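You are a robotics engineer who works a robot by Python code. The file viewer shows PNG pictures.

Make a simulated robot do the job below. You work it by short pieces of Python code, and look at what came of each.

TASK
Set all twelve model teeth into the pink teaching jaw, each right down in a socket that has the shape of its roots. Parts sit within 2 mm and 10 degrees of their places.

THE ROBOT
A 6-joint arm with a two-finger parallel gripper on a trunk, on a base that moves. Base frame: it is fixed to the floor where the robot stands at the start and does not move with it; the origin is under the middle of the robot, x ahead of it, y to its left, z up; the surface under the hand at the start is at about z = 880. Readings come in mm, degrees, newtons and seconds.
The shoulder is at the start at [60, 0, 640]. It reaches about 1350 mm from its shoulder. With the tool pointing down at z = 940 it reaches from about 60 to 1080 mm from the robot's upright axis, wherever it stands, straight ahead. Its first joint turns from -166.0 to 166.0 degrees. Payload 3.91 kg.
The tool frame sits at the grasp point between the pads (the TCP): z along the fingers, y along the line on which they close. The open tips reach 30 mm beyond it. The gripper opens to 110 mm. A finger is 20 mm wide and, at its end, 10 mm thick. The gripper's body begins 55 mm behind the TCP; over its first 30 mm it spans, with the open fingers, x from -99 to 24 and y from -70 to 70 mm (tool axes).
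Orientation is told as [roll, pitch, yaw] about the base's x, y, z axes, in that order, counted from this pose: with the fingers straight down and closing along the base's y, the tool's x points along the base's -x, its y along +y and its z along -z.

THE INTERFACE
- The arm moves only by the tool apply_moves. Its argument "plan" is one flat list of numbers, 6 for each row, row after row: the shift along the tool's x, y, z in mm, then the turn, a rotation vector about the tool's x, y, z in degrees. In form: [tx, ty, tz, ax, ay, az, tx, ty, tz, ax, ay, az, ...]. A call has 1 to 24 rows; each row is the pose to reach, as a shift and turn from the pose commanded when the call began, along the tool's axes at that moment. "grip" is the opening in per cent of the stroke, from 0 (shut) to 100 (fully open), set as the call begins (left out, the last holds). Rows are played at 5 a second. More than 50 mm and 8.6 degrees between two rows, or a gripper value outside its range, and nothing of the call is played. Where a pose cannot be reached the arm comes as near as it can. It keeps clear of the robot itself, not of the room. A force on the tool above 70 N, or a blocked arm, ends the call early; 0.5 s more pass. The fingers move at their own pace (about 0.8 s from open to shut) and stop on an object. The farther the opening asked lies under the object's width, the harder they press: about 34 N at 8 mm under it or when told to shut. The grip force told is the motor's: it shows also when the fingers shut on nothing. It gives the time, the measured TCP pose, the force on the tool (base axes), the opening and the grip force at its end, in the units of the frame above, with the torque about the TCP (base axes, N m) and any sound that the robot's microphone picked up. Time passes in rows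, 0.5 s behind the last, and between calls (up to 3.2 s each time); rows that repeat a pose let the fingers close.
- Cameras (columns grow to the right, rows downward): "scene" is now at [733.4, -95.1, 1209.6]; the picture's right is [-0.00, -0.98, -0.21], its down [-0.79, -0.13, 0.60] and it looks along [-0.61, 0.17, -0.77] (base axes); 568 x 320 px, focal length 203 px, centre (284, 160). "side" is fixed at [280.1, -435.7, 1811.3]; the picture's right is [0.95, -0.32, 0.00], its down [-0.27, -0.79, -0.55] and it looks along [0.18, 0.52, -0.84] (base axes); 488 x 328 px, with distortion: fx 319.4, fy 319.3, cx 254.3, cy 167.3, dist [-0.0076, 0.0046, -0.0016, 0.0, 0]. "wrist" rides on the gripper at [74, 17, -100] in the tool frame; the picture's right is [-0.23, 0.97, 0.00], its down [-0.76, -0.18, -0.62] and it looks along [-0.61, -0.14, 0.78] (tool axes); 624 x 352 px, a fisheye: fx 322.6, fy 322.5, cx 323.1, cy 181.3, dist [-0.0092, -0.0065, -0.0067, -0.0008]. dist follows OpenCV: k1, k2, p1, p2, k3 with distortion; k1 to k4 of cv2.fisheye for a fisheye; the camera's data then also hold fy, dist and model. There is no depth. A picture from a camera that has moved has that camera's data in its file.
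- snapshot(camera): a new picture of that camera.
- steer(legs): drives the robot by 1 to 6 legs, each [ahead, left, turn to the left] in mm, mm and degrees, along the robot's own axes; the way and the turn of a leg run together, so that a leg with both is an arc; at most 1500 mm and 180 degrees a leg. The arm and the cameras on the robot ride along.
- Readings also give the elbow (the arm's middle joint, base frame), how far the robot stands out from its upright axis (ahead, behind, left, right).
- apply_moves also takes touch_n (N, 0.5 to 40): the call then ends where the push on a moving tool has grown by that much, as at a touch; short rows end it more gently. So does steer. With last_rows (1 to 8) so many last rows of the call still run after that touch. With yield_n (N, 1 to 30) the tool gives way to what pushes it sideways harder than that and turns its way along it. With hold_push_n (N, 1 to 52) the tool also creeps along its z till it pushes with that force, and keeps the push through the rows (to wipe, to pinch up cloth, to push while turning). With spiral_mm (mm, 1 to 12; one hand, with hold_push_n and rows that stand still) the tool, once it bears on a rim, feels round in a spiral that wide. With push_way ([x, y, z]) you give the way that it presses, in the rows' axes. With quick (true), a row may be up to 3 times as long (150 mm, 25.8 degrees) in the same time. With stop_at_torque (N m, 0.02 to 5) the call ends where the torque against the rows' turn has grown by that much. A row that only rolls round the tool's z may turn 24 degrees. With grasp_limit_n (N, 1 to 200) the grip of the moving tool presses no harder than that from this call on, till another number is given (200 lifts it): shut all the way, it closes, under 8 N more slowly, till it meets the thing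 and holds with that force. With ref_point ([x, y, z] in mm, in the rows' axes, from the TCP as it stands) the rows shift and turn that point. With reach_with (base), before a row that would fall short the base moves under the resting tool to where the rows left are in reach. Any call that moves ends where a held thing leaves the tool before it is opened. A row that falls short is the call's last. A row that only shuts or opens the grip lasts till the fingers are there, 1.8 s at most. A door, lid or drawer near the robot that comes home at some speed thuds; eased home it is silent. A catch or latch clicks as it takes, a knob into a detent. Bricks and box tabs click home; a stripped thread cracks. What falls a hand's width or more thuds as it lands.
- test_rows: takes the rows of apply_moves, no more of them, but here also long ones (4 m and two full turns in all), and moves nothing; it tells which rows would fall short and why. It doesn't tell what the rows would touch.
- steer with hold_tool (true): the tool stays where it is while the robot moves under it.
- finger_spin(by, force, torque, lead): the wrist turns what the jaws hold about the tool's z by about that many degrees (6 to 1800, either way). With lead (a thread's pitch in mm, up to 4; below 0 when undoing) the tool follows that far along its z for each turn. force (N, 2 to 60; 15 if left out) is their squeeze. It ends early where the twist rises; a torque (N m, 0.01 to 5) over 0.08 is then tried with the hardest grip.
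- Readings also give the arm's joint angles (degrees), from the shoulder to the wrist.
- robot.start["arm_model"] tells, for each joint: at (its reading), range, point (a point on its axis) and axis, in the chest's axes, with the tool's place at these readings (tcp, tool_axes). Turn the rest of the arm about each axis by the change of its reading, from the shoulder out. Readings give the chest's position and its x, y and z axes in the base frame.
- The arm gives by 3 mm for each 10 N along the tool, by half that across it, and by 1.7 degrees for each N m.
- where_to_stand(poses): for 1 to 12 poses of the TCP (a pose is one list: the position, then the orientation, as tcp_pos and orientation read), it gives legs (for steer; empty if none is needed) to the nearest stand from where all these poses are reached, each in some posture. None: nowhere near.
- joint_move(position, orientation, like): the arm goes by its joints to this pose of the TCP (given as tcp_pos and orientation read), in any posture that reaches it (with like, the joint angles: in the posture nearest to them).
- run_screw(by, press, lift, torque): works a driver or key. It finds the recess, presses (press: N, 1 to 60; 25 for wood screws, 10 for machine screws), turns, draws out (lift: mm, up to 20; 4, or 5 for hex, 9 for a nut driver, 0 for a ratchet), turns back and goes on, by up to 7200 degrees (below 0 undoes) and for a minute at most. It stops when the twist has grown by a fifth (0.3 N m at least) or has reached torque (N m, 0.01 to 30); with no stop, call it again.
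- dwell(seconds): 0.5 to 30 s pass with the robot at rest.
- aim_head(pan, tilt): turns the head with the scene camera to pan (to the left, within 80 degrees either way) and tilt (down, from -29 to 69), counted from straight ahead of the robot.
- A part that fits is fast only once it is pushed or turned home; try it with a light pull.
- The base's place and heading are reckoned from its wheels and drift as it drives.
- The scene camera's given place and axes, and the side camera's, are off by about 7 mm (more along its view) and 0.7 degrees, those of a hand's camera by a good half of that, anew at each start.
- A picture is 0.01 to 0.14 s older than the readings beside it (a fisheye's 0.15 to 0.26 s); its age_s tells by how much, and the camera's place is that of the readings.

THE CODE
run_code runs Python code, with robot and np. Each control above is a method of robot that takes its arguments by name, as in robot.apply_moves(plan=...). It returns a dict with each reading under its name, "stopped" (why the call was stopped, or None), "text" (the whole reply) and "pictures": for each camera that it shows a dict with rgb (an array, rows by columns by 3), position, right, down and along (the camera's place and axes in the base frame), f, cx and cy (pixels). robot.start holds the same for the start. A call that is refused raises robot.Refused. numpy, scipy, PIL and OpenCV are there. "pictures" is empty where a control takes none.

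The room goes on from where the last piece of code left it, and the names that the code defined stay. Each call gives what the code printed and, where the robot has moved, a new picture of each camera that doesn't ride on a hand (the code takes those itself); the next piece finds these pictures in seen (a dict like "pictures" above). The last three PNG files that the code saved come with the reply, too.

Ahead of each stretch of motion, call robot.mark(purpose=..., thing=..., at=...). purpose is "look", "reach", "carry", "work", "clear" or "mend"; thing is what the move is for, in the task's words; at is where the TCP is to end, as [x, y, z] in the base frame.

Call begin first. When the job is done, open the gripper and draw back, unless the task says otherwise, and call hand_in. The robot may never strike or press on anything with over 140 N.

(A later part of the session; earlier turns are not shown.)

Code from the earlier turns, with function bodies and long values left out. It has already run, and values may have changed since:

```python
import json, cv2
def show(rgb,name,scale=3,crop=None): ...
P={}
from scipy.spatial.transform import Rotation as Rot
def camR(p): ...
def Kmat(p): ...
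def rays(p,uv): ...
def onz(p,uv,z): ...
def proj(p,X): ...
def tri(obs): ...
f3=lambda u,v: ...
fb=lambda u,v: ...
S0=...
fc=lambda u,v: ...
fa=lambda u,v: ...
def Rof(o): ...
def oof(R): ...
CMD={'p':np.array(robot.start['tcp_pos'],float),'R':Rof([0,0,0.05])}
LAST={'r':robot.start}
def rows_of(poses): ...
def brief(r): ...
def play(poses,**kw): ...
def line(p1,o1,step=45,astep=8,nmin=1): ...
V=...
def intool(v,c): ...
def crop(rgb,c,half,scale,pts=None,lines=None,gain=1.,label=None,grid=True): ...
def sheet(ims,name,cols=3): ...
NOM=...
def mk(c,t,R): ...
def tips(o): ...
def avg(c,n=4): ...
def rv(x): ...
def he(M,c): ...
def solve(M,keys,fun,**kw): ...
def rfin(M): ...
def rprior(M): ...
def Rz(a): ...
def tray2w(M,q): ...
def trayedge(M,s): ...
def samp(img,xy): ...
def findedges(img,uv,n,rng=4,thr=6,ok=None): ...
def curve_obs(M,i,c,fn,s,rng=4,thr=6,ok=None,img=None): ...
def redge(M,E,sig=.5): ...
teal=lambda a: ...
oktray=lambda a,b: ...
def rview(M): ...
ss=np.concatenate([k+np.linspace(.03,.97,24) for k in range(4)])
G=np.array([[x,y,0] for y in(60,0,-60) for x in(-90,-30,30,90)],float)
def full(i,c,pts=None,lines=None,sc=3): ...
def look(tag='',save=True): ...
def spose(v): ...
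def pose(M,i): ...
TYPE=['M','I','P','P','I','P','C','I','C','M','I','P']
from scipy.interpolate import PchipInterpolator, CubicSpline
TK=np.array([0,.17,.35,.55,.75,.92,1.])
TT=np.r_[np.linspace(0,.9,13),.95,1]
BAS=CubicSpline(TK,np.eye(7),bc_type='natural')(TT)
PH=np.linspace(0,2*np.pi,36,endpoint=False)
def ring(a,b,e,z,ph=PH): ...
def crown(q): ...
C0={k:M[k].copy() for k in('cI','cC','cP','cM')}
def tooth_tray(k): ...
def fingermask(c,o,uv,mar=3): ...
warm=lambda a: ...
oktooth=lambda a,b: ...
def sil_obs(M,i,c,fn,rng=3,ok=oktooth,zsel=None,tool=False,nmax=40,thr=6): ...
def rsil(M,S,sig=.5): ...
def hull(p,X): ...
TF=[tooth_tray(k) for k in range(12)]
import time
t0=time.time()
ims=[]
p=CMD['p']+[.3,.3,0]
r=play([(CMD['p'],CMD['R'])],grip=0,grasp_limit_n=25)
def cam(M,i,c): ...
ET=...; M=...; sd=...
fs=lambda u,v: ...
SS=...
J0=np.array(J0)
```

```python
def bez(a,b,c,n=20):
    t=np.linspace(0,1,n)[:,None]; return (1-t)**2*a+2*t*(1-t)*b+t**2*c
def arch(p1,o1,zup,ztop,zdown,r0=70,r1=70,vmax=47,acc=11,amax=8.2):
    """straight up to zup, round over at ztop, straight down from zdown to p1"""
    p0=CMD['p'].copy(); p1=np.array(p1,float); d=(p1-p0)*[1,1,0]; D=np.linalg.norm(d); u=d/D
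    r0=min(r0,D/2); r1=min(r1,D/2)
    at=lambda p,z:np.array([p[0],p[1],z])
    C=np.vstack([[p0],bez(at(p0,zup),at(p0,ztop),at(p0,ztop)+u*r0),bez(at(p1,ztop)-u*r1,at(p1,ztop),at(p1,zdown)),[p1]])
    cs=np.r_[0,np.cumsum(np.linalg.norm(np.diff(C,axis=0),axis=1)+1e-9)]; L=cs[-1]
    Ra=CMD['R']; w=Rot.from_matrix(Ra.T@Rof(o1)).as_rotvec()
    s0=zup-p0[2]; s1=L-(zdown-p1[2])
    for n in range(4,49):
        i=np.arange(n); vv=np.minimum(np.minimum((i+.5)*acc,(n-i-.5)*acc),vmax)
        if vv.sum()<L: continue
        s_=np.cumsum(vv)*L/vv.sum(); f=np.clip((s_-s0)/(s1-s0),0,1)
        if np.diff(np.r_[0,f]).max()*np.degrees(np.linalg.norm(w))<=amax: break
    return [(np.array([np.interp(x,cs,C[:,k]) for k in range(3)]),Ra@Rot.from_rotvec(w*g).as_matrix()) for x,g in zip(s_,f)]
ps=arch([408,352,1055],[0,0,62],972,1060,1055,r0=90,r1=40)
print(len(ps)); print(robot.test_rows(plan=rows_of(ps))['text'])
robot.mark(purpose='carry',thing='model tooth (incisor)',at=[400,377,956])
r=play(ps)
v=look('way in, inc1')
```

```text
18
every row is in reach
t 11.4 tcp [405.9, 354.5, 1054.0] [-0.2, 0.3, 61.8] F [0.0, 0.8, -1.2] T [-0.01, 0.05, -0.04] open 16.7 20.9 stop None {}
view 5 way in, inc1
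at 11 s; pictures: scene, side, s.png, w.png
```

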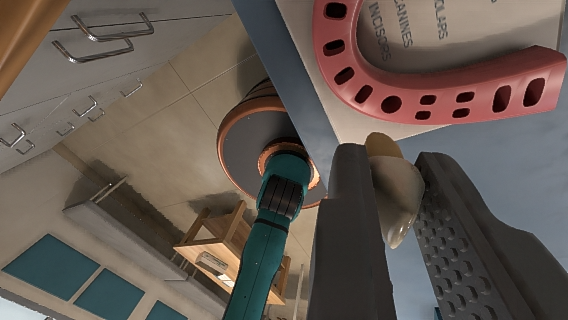

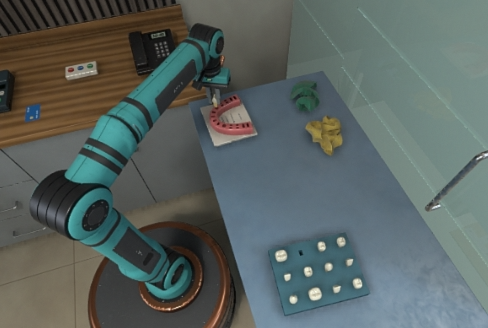

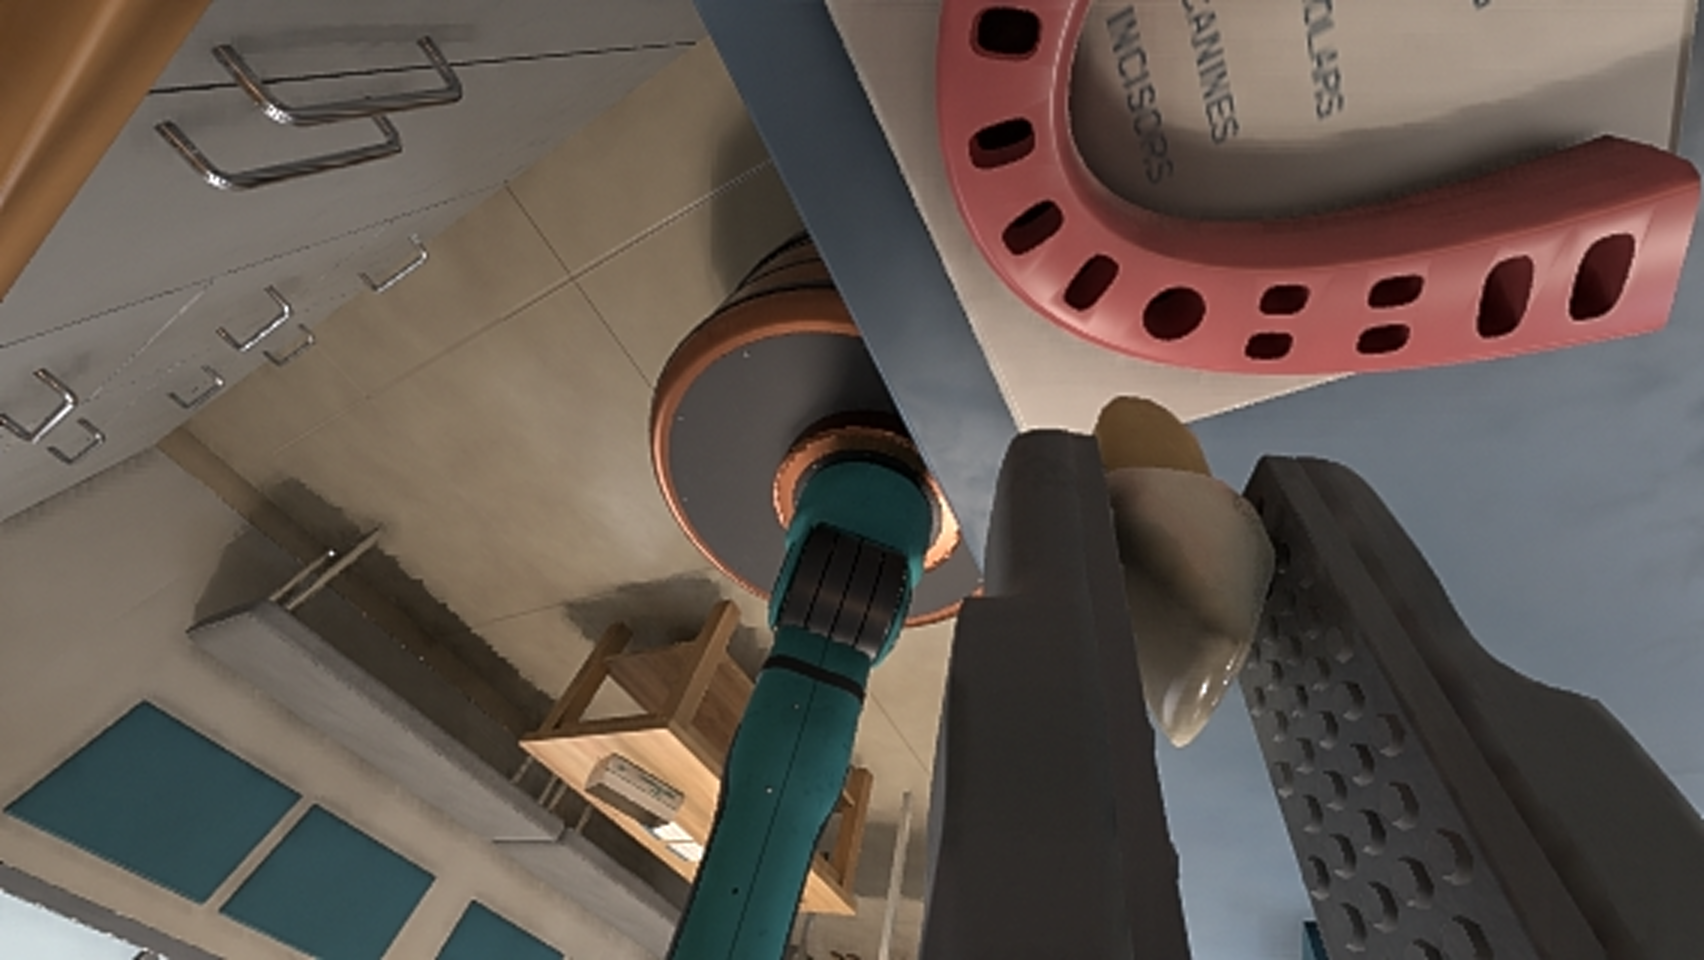

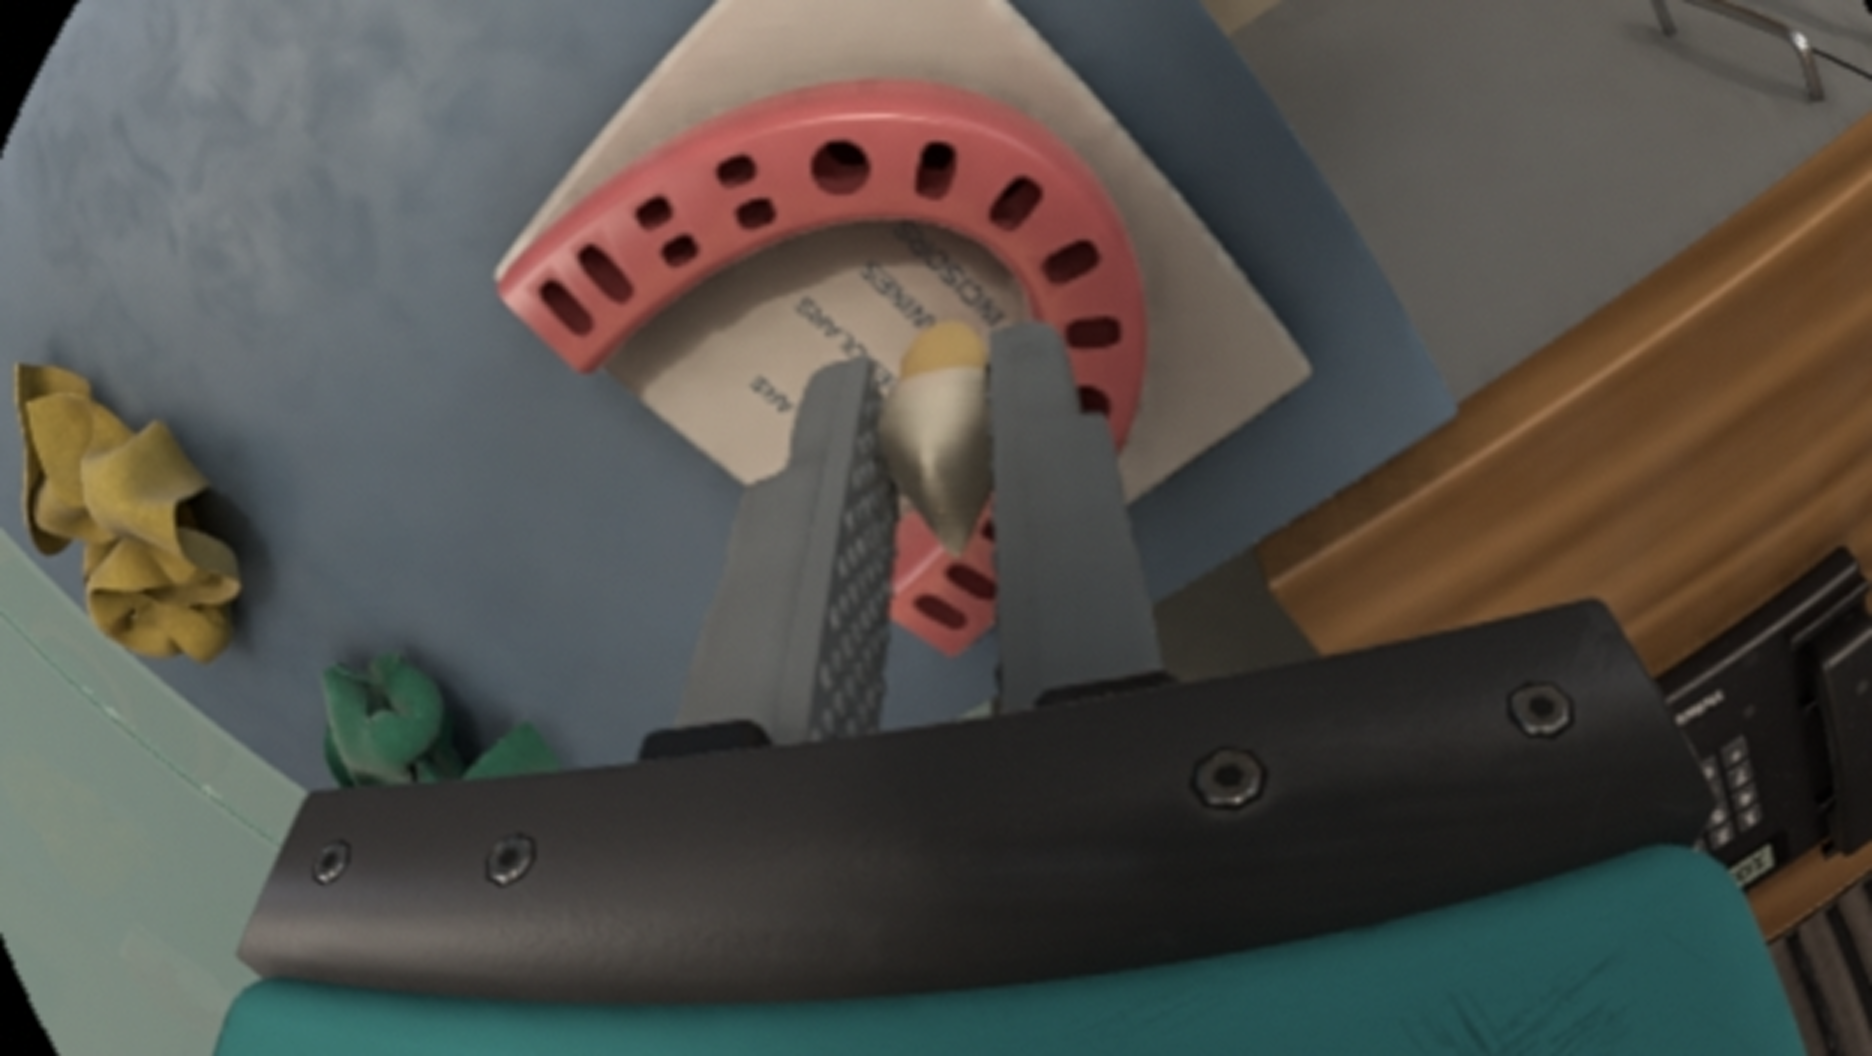

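```python
ST='IICPPM'
M['jaw']=np.array([400,367,922.5,1.2])
M['sock']=np.array([0,10.6,78, 8.5,30.4,55, 25.3,46.7,37, 46.4,58.4,23, 68.5,67,16, 98,72.5,9.])
M['hole']=np.array([4,8,3,0, 8,8,2,0, 5.5,4,3,6.5, 4.5,10.5,3,8.2])
def jaw2w(M,q):
    t=M['jaw']; return np.array(q,float).reshape(-1,3)@Rz(t[3]).T+t[:3]
def socket(M,side,k):
    x,y,a=M['sock'][3*k:3*k+3]; return jaw2w(M,[x,side*y,0])[0], side*a+M['jaw'][3]
def holefn(side,k,j):
    ty=ST[k]; o=4*'ICPM'.index(ty)
    def f(M,s):
        a,b,e,d=M['hole'][o:o+4]; c,s_=np.cos(s),np.sin(s); r=(np.abs(c)**e+np.abs(s_)**e)**(-1/e)
        x=a*r*c+(j*d if ty=='M' else 0); y=b*r*s_+(j*d if ty=='P' else 0)
        X,Y,A=M['sock'][3*k:3*k+3]; t=M['jaw']; A=np.radians(side*A+t[3]); B=np.radians(t[3]); Y=Y*side
        return np.c_[t[0]+X*np.cos(B)-Y*np.sin(B)+x*np.cos(A)-y*np.sin(A), t[1]+X*np.sin(B)+Y*np.cos(B)+x*np.sin(A)+y*np.cos(A), t[2]+0*x]
    return f
HOLES={(sd_,k,j):holefn(sd_,k,j) for sd_ in(1,-1) for k in range(6) for j in((0,) if k<3 else(-1,1))}
sh=np.linspace(0,2*np.pi,20,endpoint=False)+.05; shc=np.linspace(0,2*np.pi,41)
pink=lambda a:a[0]>1.35*a[1] and a[0]>45 and a[2]>.8*a[1]
okhole=lambda a,b:(pink(b) and a[0]<.75*b[0] and a[1]<.75*b[1] and (a[0]>1.4*a[1] or a[0]<25)) or (pink(a) and b[0]<.75*a[0] and b[1]<.75*a[1] and (b[0]>1.4*b[1] or b[0]<25))
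def jaw_obs(M,i,rng,cams=('scene','wrist'),skip=()):
    E=[]
    for c in cams:
        p=cam(M,i,c)
        for key,f in HOLES.items():
            if key[:2] in skip: continue
            X=f(M,sh)
            if ((X-p['position'])@p['along']).min()<25: continue
            uv=proj(p,X); H,W=V[i][c]['rgb'].shape[:2]
            keep=(uv[:,0]>3)&(uv[:,0]<W-3)&(uv[:,1]>3)&(uv[:,1]<H-3)
            if keep.sum()<5: continue
            keep&=~fingermask(c,V[i]['open'],uv)
            if keep.sum()<5: continue
            e=curve_obs(M,i,c,f,sh[keep],rng,10,okhole); e['key']=key
            if len(e['s'])>=5: E.append(e)
    return E
M['v5']=np.zeros(6)
PT=[((1,1,0),(1008,32),(1092,332)),((1,0,0),(1002,144),(1071,261)),((-1,0,0),(1033,227),(1016,199)),((-1,1,0),(1092,282),(936,169)),((-1,2,0),(1174,313),(840,167)),((-1,5,1),(1603,277),(566,307)),((-1,5,-1),(1505,296),(605,274))]
for k,a,b in PT: print(k,tri([(cam(M,5,'scene'),f3(*a)),(cam(M,5,'wrist'),f3(*b))]),HOLES[k](M,sh).mean(0))
def rpt(M): return np.concatenate([np.r_[proj(cam(M,5,'scene'),HOLES[k](M,sh).mean(0))[0]-f3(*a),proj(cam(M,5,'wrist'),HOLES[k](M,sh).mean(0))[0]-f3(*b)] for k,a,b in PT])
M,sd,s=solve(M,['jaw'],rpt); print(M['jaw'],rpt(M))
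H0=M['hole'].copy(); K0=M['sock'].copy()
def rjprior(M): return np.r_[(M['hole']-H0)/2,(M['sock']-K0)/5,M['sock'][0]*100]
for it in range(3):
    EJ=jaw_obs(M,5,[3,2,1.5][it])
    M,sd,s=solve(M,['jaw','sock','hole'],lambda M:np.r_[redge(M,EJ),rjprior(M)],loss='soft_l1',max_nfev=10)
    print(len(EJ),np.std(redge(M,EJ))*.5)
print(M['jaw'],'\n',M['sock'].reshape(-1,3),'\n',M['hole'].reshape(-1,4))
def jawlines(M,i,c):
    p=cam(M,i,c); return [proj(p,f(M,shc)) for f in HOLES.values() if ((f(M,shc)-p['position'])@p['along']).min()>15]
sheet([crop(V[5]['scene']['rgb'],(438,70),(130,70),7,lines=jawlines(M,5,'scene'))],'a.png',1)
sheet([crop(V[5]['wrist']['rgb'],(275,120),(130,100),7,lines=jawlines(M,5,'wrist'))],'b.png',1)
```

```text
(1, 1, 0) (array([405.11, 407.26, 919.65]), [array([ 1.3, -0. ]), array([ 1. , -0.2])]) [407.86 397.57 922.5 ]
(1, 0, 0) (array([396.56, 387.23, 920.54]), [array([1.1, 0. ]), array([ 1. , -0.2])]) [399.78 377.6  922.5 ]
(-1, 0, 0) (array([396.9 , 365.59, 918.83]), [array([0.8, 0. ]), array([ 0.8, -0.2])]) [400.22 356.4  922.5 ]
(-1, 1, 0) (array([406.34, 346.27, 920.11]), [array([0.8, 0. ]), array([ 0.7, -0.3])]) [409.13 336.78 922.5 ]
(-1, 2, 0) (array([423.19, 329.89, 920.28]), [array([1.1, 0. ]), array([ 0.9, -0.4])]) [426.27 320.84 922.5 ]
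(-1, 5, 1) (array([506.8 , 303.29, 919.7 ]), [array([ 1., -0.]), array([ 0.4, -0.4])]) [507.62 295.46 922.5 ]
(-1, 5, -1) (array([490.35, 305.58, 919.59]), [array([ 1.4, -0. ]), array([ 0.7, -0.6])]) [491.37 297.68 922.5 ]
[397.1  376.21 921.65   1.22] [ 1.24  1.01  1.08  0.35  1.7   0.65  0.47  0.17  1.43  0.74  0.52  1.29  0.91  1.04  0.51 -0.04  1.62  0.4   0.66  0.39 -0.86  0.22  2.15  0.11 -0.18  0.32
  2.37 -0.01]
24 0.8836772952410206
24 0.8128762865545635
24 0.6416455216782149
[396.27 376.74 920.37   1.01] 
 [[-0.   10.78 78.44]
 [ 9.69 30.54 55.21]
 [26.18 47.29 35.21]
 [47.21 59.56 23.35]
 [70.06 67.62 15.07]
 [99.9  73.85  8.62]] 
 [[ 4.49  7.29  3.09 -0.  ]
 [ 8.15  7.34  1.62  0.  ]
 [ 5.4   3.7   2.99  6.22]
 [ 4.49  9.64  3.21  8.32]]
at 11 s; pictures: a.png, b.png
```

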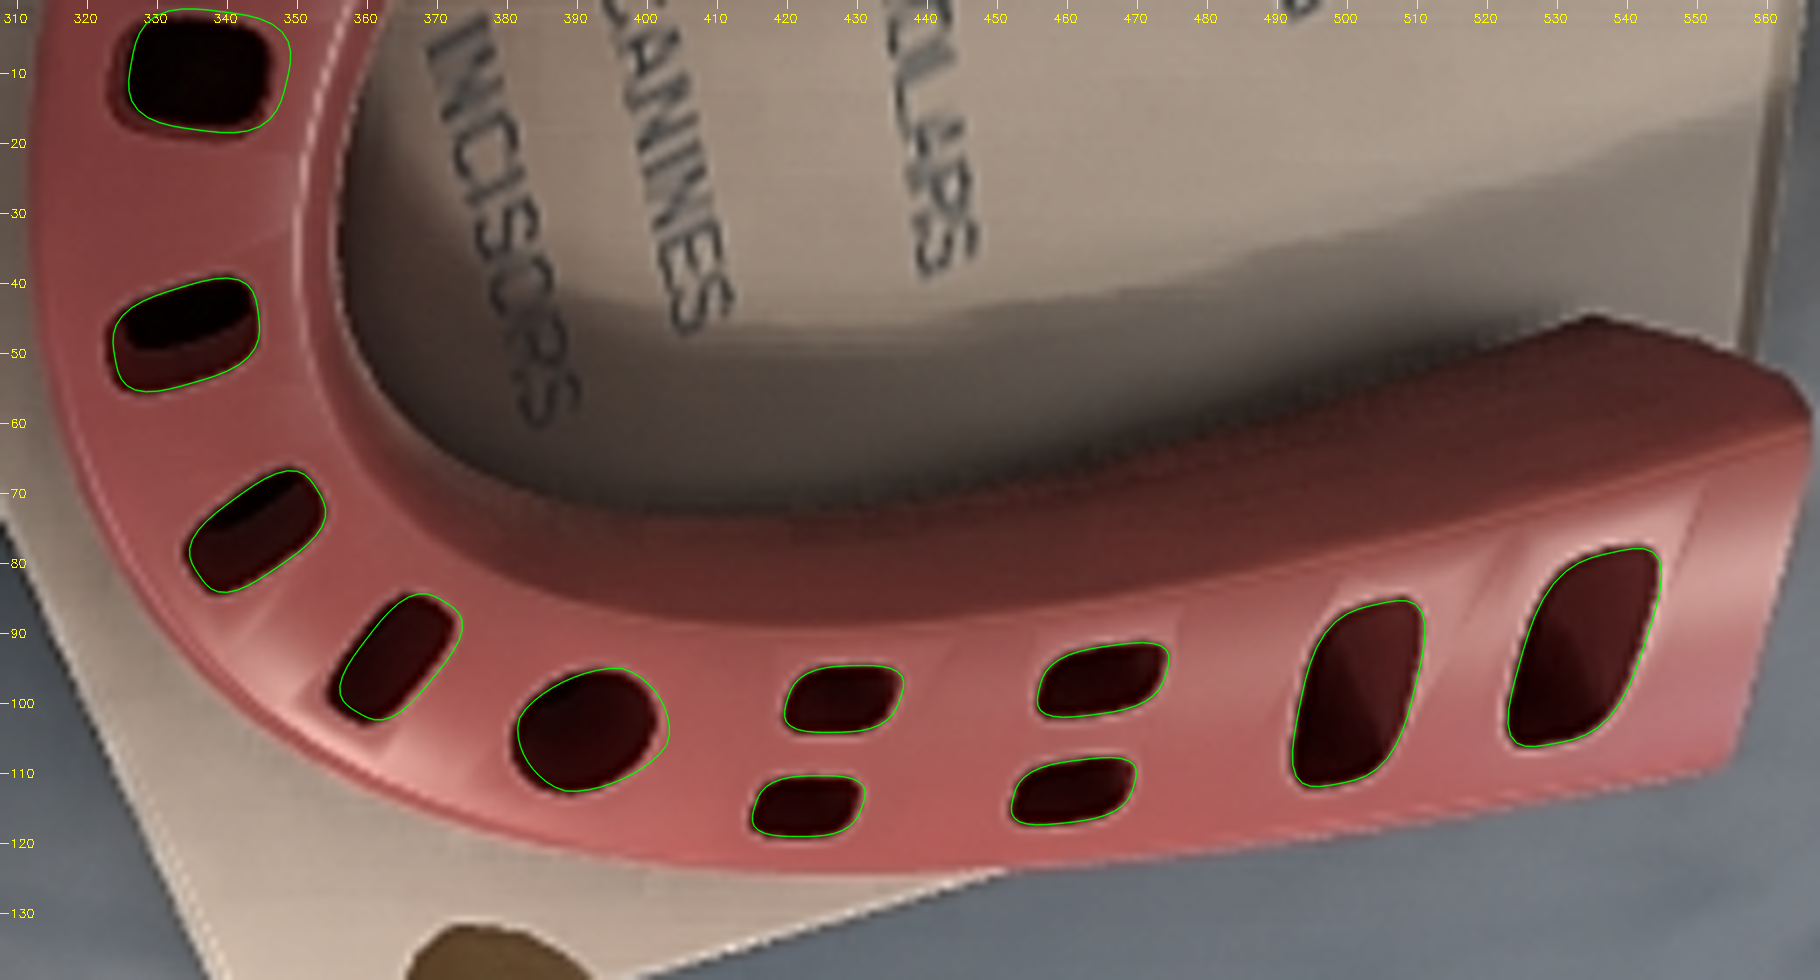

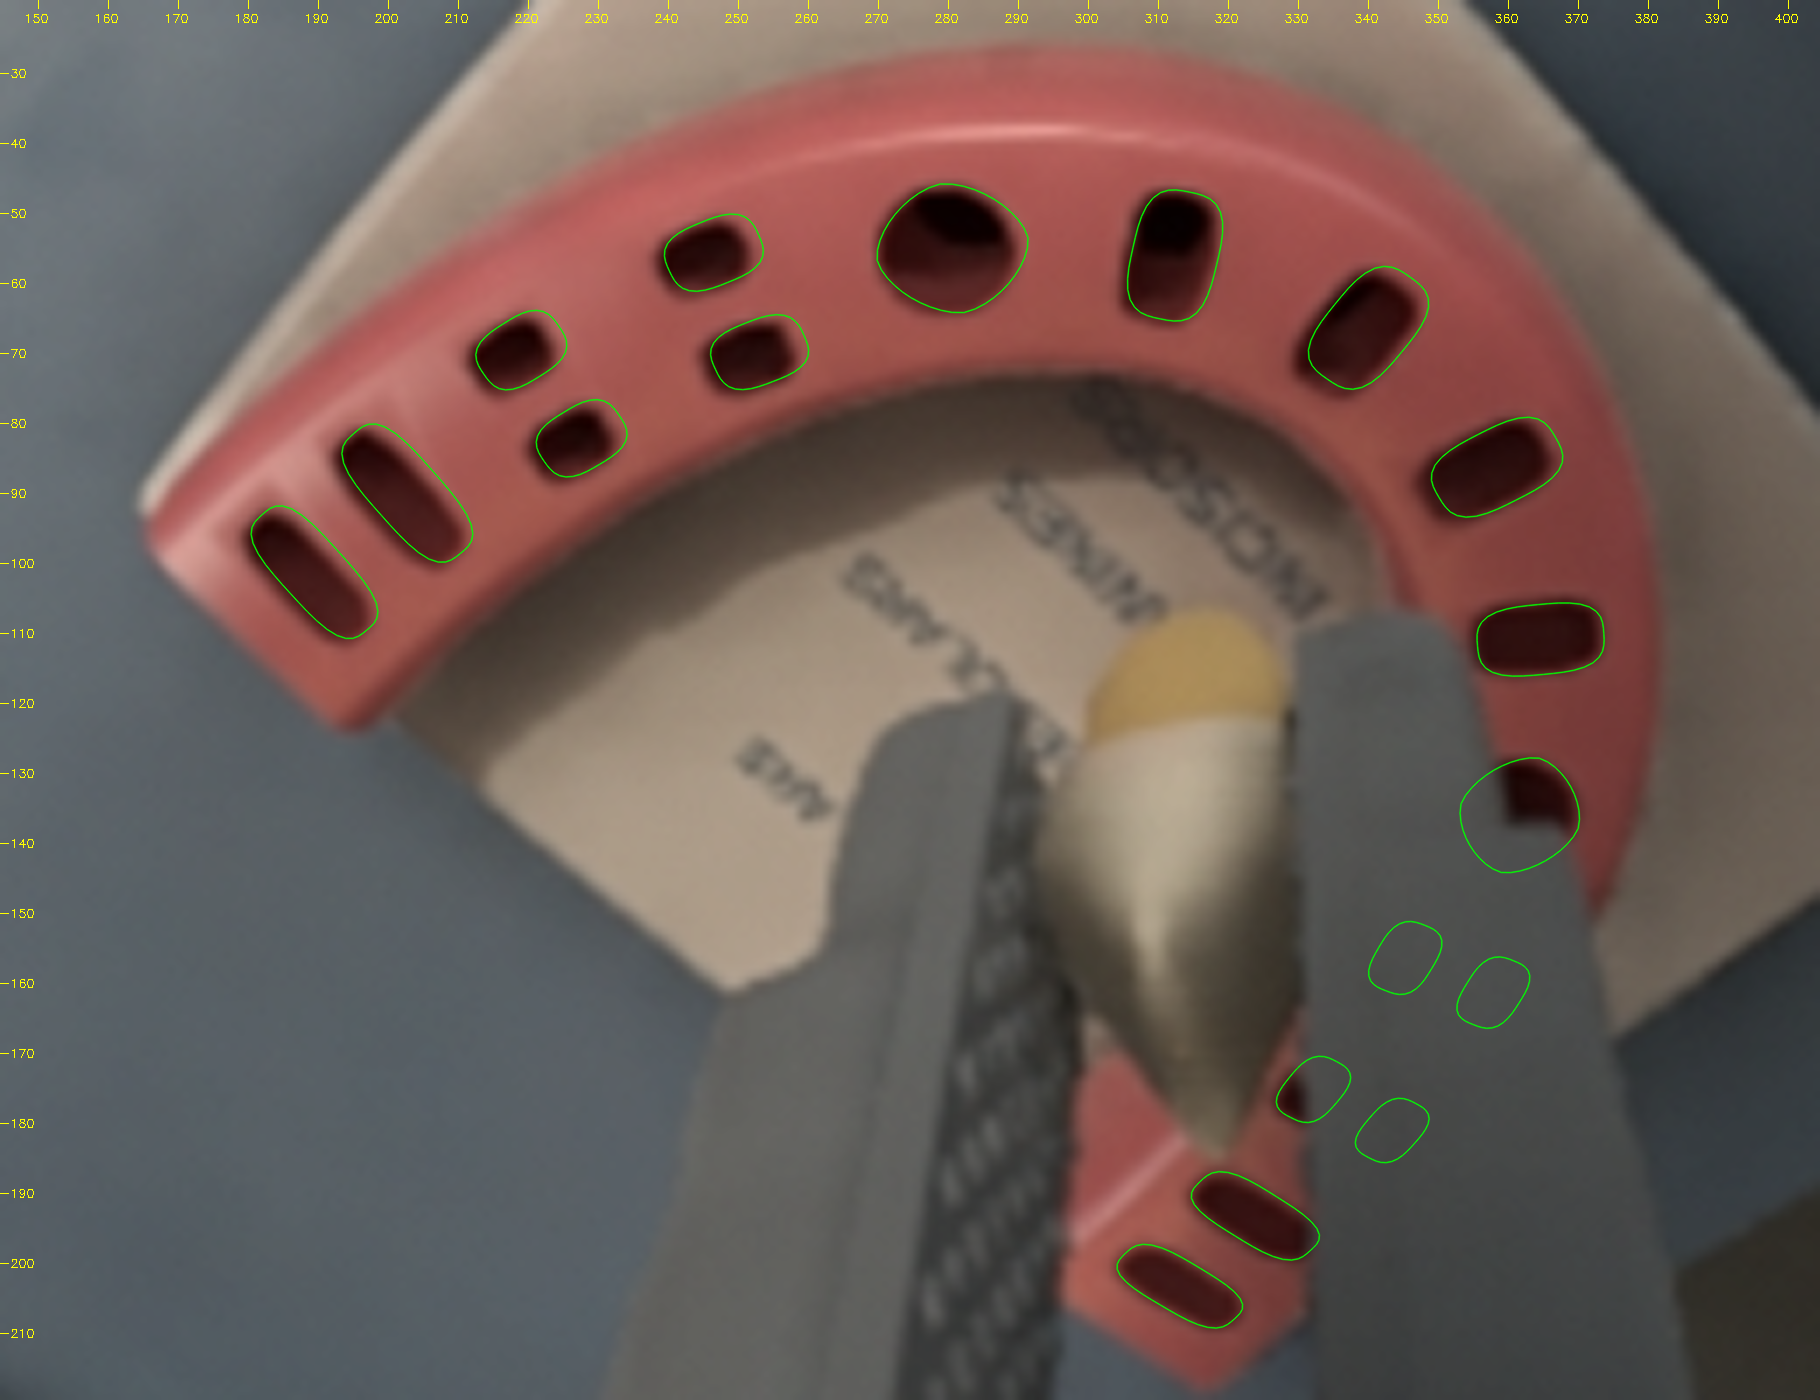

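```python
v=V[5]; print('cmd',v['cmd'][0],'tcp',v['tcp']-v['cmd'][0],v['ori'],'scene',spose(v)[0]-v['cmd'][0],oof(spose(v)[1]),intool(v,'wrist'))
ET=[e for e in ET if e['c']!='side']
VK=['v%d'%i for i in range(6)]
t0=time.time()
for it in range(2):
    EJ=jaw_obs(M,5,[2.5,1.5][it])
    M,sd,s=solve(M,['scene','wrist','fin','tray','jaw','sock','hole']+VK,lambda M:np.r_[rfin(M),rprior(M),rview(M),redge(M,ET),redge(M,EJ),rjprior(M)],loss='soft_l1',max_nfev=8,x_scale='jac')
    print(len(EJ),np.std(redge(M,EJ))*.5,np.std(redge(M,ET))*.5,np.std(rfin(M))*.5,time.time()-t0)
for k in sd: print(k,M[k],sd[k])
print(rfin(M).reshape(-1,2).T*.5)
sheet([crop(V[5]['scene']['rgb'],(438,70),(130,70),7,lines=jawlines(M,5,'scene'))],'a.png',1)
ax=[[0,0,z] for z in(0,10,20,30,40,50,60)]
sheet([crop(V[5]['scene']['rgb'],(392,190),(50,70),9,pts=proj(cam(M,None,'scene'),ax),gain=1.4),crop(V[5]['wrist']['rgb'],(312,145),(40,52),12,pts=proj(cam(M,None,'wrist'),ax),gain=1.2)],'b.png',2)
```

```text
cmd [ 408.  352. 1055.] tcp [-2.1  2.5 -1. ] [-0.2  0.3 61.8] scene [-0.64  2.22 -0.19] [-0.06  0.25 62.02] (array([  74.8 ,   15.2 , -101.36]), array([-27.48, -34.37,  98.54]))
24 0.35111672503055796 0.5315763717386823 0.45349798190198615 4.716071844100952
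24 0.2302845523104273 0.5520022086256993 0.5354890960826774 8.339869499206543
scene [-5.15  4.75  2.62 -0.43 -0.71  0.18] [0.34 0.24 0.43 0.13 0.14 0.11]
wrist [-3.1   2.43  0.71 -0.66 -0.04 -0.29] [0.36 0.41 0.59 0.13 0.09 0.11]
fin [ 9.71 29.99  0.82] [0.09 0.3  0.19]
tray [ 525.38 -256.63  902.12   -6.03  240.44  179.06] [0.41 0.46 0.84 0.14 0.64 0.57]
jaw [395.98 377.66 920.26   1.42] [0.58 0.56 0.71 0.14]
sock [-0.   10.79 78.49  8.62 30.58 55.6  25.17 47.49 36.98 46.7  60.03 24.07 69.55 68.18 15.58 99.12 74.43  8.75] [0.01 0.07 1.23 0.11 0.13 1.46 0.15 0.19 4.95 0.18 0.21 0.66 0.23 0.23 0.62 0.31 0.24 0.39]
hole [ 4.58  7.51  3.16  0.    7.32  7.26  2.   -0.    5.12  3.74  3.    6.22  4.39  9.71  3.2   8.22] [0.07 0.08 0.23 2.   0.18 0.16 0.16 2.   0.07 0.06 0.26 0.05 0.07 0.09 0.25 0.06]
v0 [-0.08 -0.62 -0.07  0.07  0.02  0.08] [0.46 0.7  0.48 0.1  0.07 0.1 ]
v1 [-0.14 -0.33 -0.45 -0.   -0.01 -0.05] [0.38 0.4  0.51 0.07 0.07 0.08]
v2 [ 0.05  0.15  1.07 -0.03  0.    0.07] [0.33 0.34 0.62 0.08 0.07 0.1 ]
v3 [ 0.11  0.39  0.63 -0.02  0.02 -0.01] [0.32 0.34 0.61 0.08 0.08 0.07]
v4 [ 0.06  0.24 -0.91  0.    0.   -0.03] [0.31 0.34 0.62 0.07 0.07 0.08]
v5 [-0.   -0.   -0.    0.07  0.04 -0.  ] [0.5  0.5  0.5  0.09 0.09 0.08]
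[[ 0.06  0.08 -0.32 -1.29 -0.07 -0.19 -0.06 -0.23 -0.98 -1.54  0.05 -0.56  0.47]
 [-0.03 -0.18  0.29 -0.07 -0.13  0.17  0.1   0.36  0.47 -1.08  0.02  0.72  0.17]]
at 11 s; pictures: a.png, b.png
```

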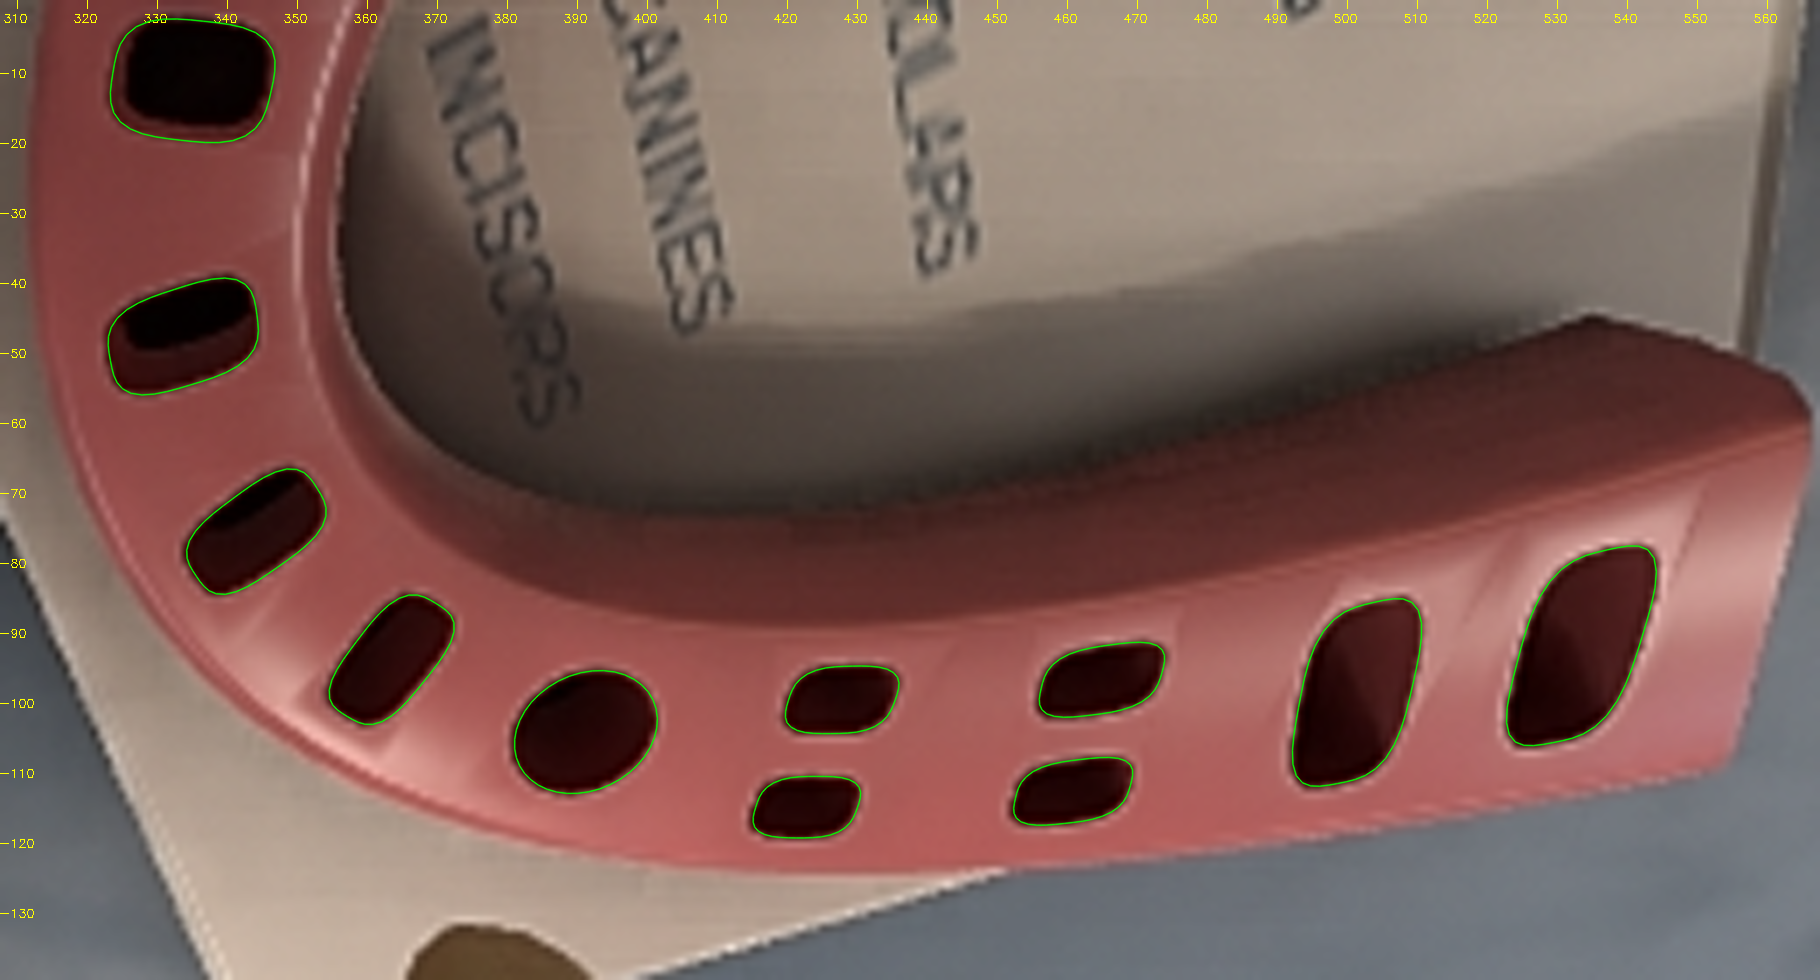

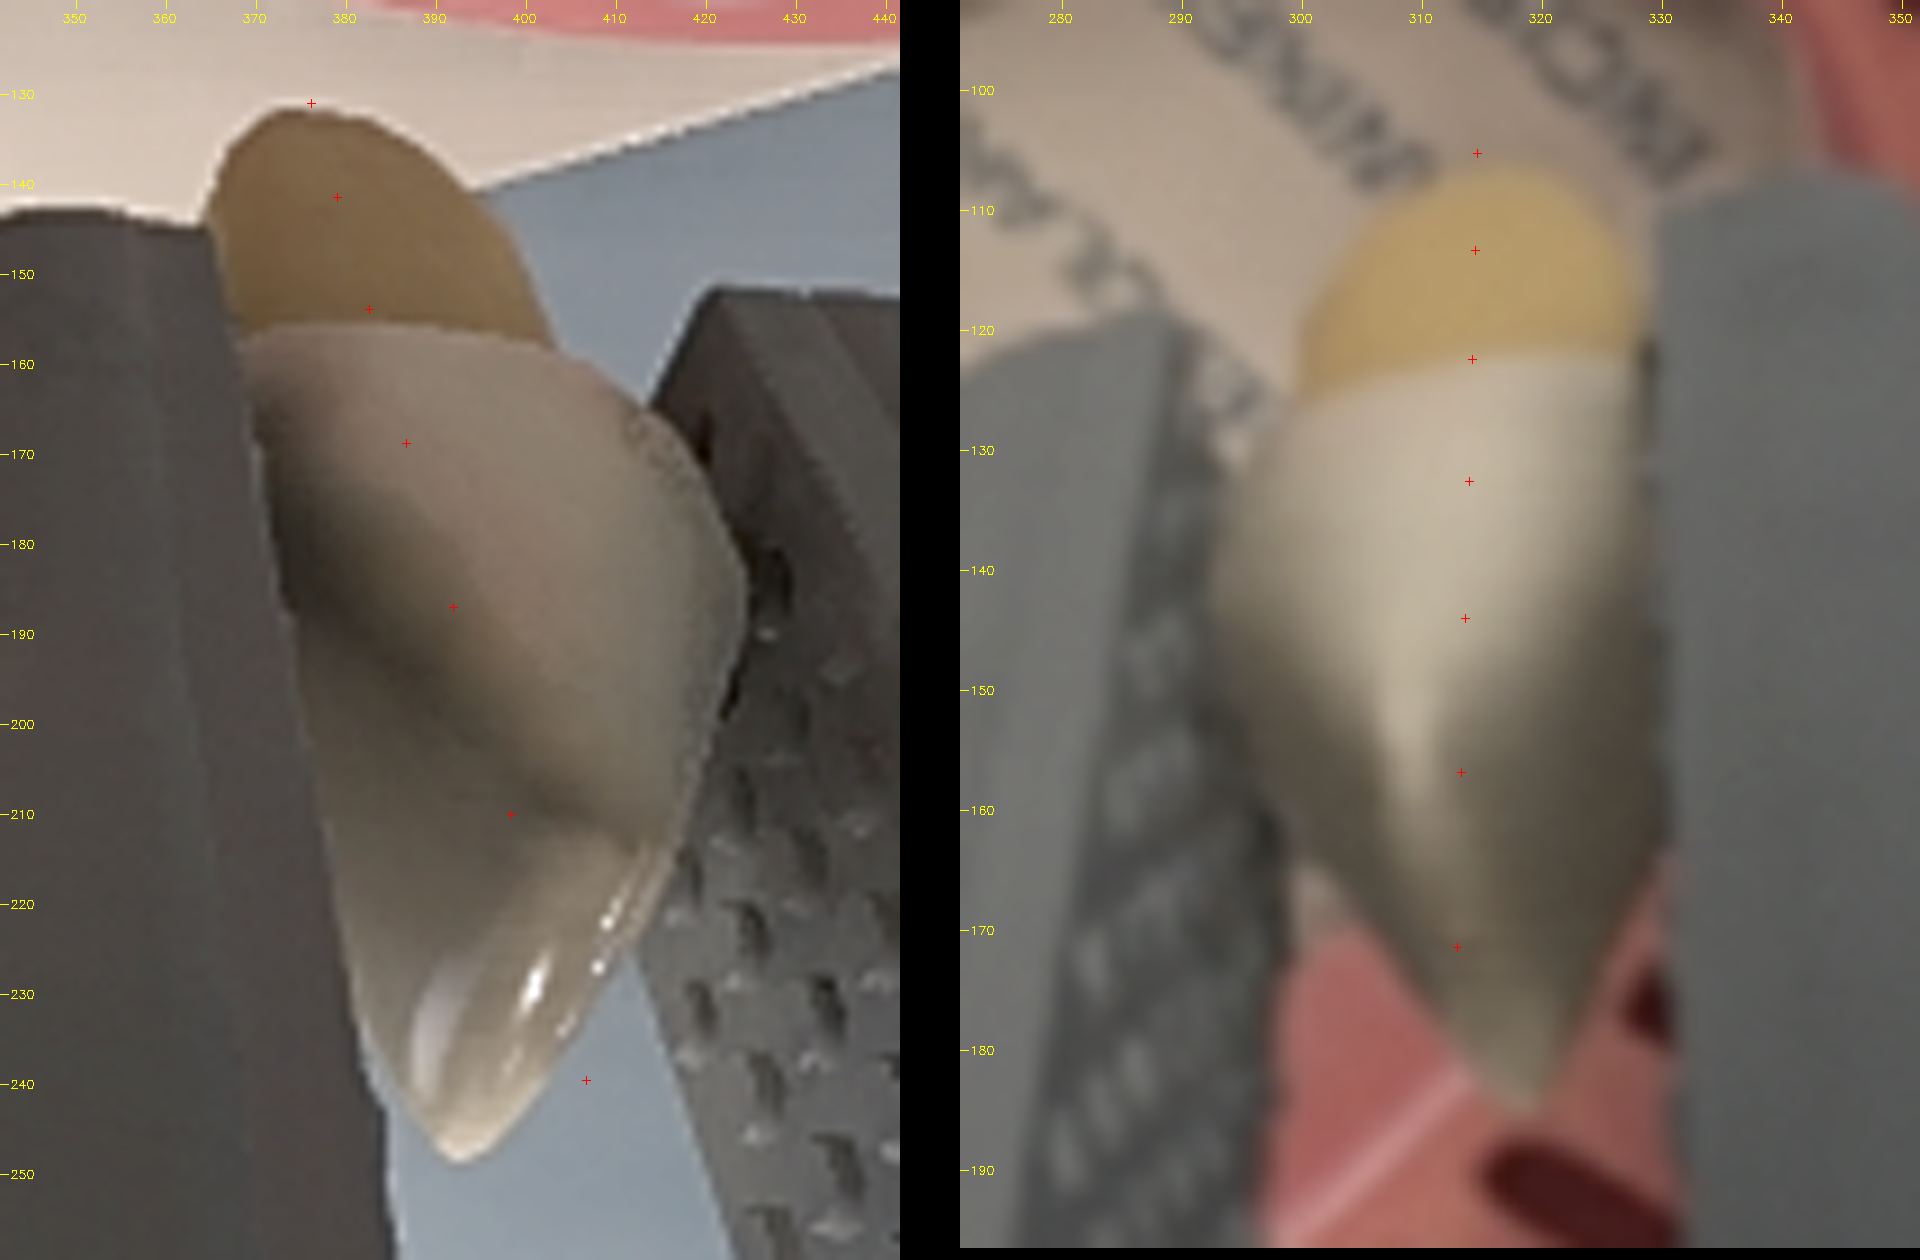

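```python
print(LAST['r']['head pan, tilt'],{k:v for k,v in V[5]['scene'].items() if k!='rgb'})
def edg(im):
    g=cv2.GaussianBlur(np.log(im.astype(np.float32)+10),(0,0),.7); m=np.sqrt((cv2.Sobel(g,-1,1,0)**2+cv2.Sobel(g,-1,0,1)**2).sum(2)); return np.clip(m*300,0,255).astype(np.uint8)
show(np.dstack([edg(V[4]['scene']['rgb']),edg(V[5]['scene']['rgb']),edg(V[5]['scene']['rgb'])]),'a.png',6,(290,125,568,320))
show(np.dstack([edg(V[4]['wrist']['rgb']),edg(V[5]['wrist']['rgb']),edg(V[5]['wrist']['rgb'])]),'b.png',3)
show(np.dstack([edg(V[1]['scene']['rgb']),edg(V[2]['scene']['rgb']),edg(V[2]['scene']['rgb'])]),'c.png',4,(240,125,568,320))
```

```text
[12.2, 37.7] {'position': array([ 410.2,  402.5, 1093.6]), 'right': array([ 0.86, -0.46, -0.21]), 'down': array([-0.26, -0.76,  0.6 ]), 'along': array([-0.44, -0.46, -0.77]), 'f': 202.8, 'cx': 284.0, 'cy': 160.0, 'age_s': 0.054}
at 11 s; pictures: a.png, b.png, c.png
```

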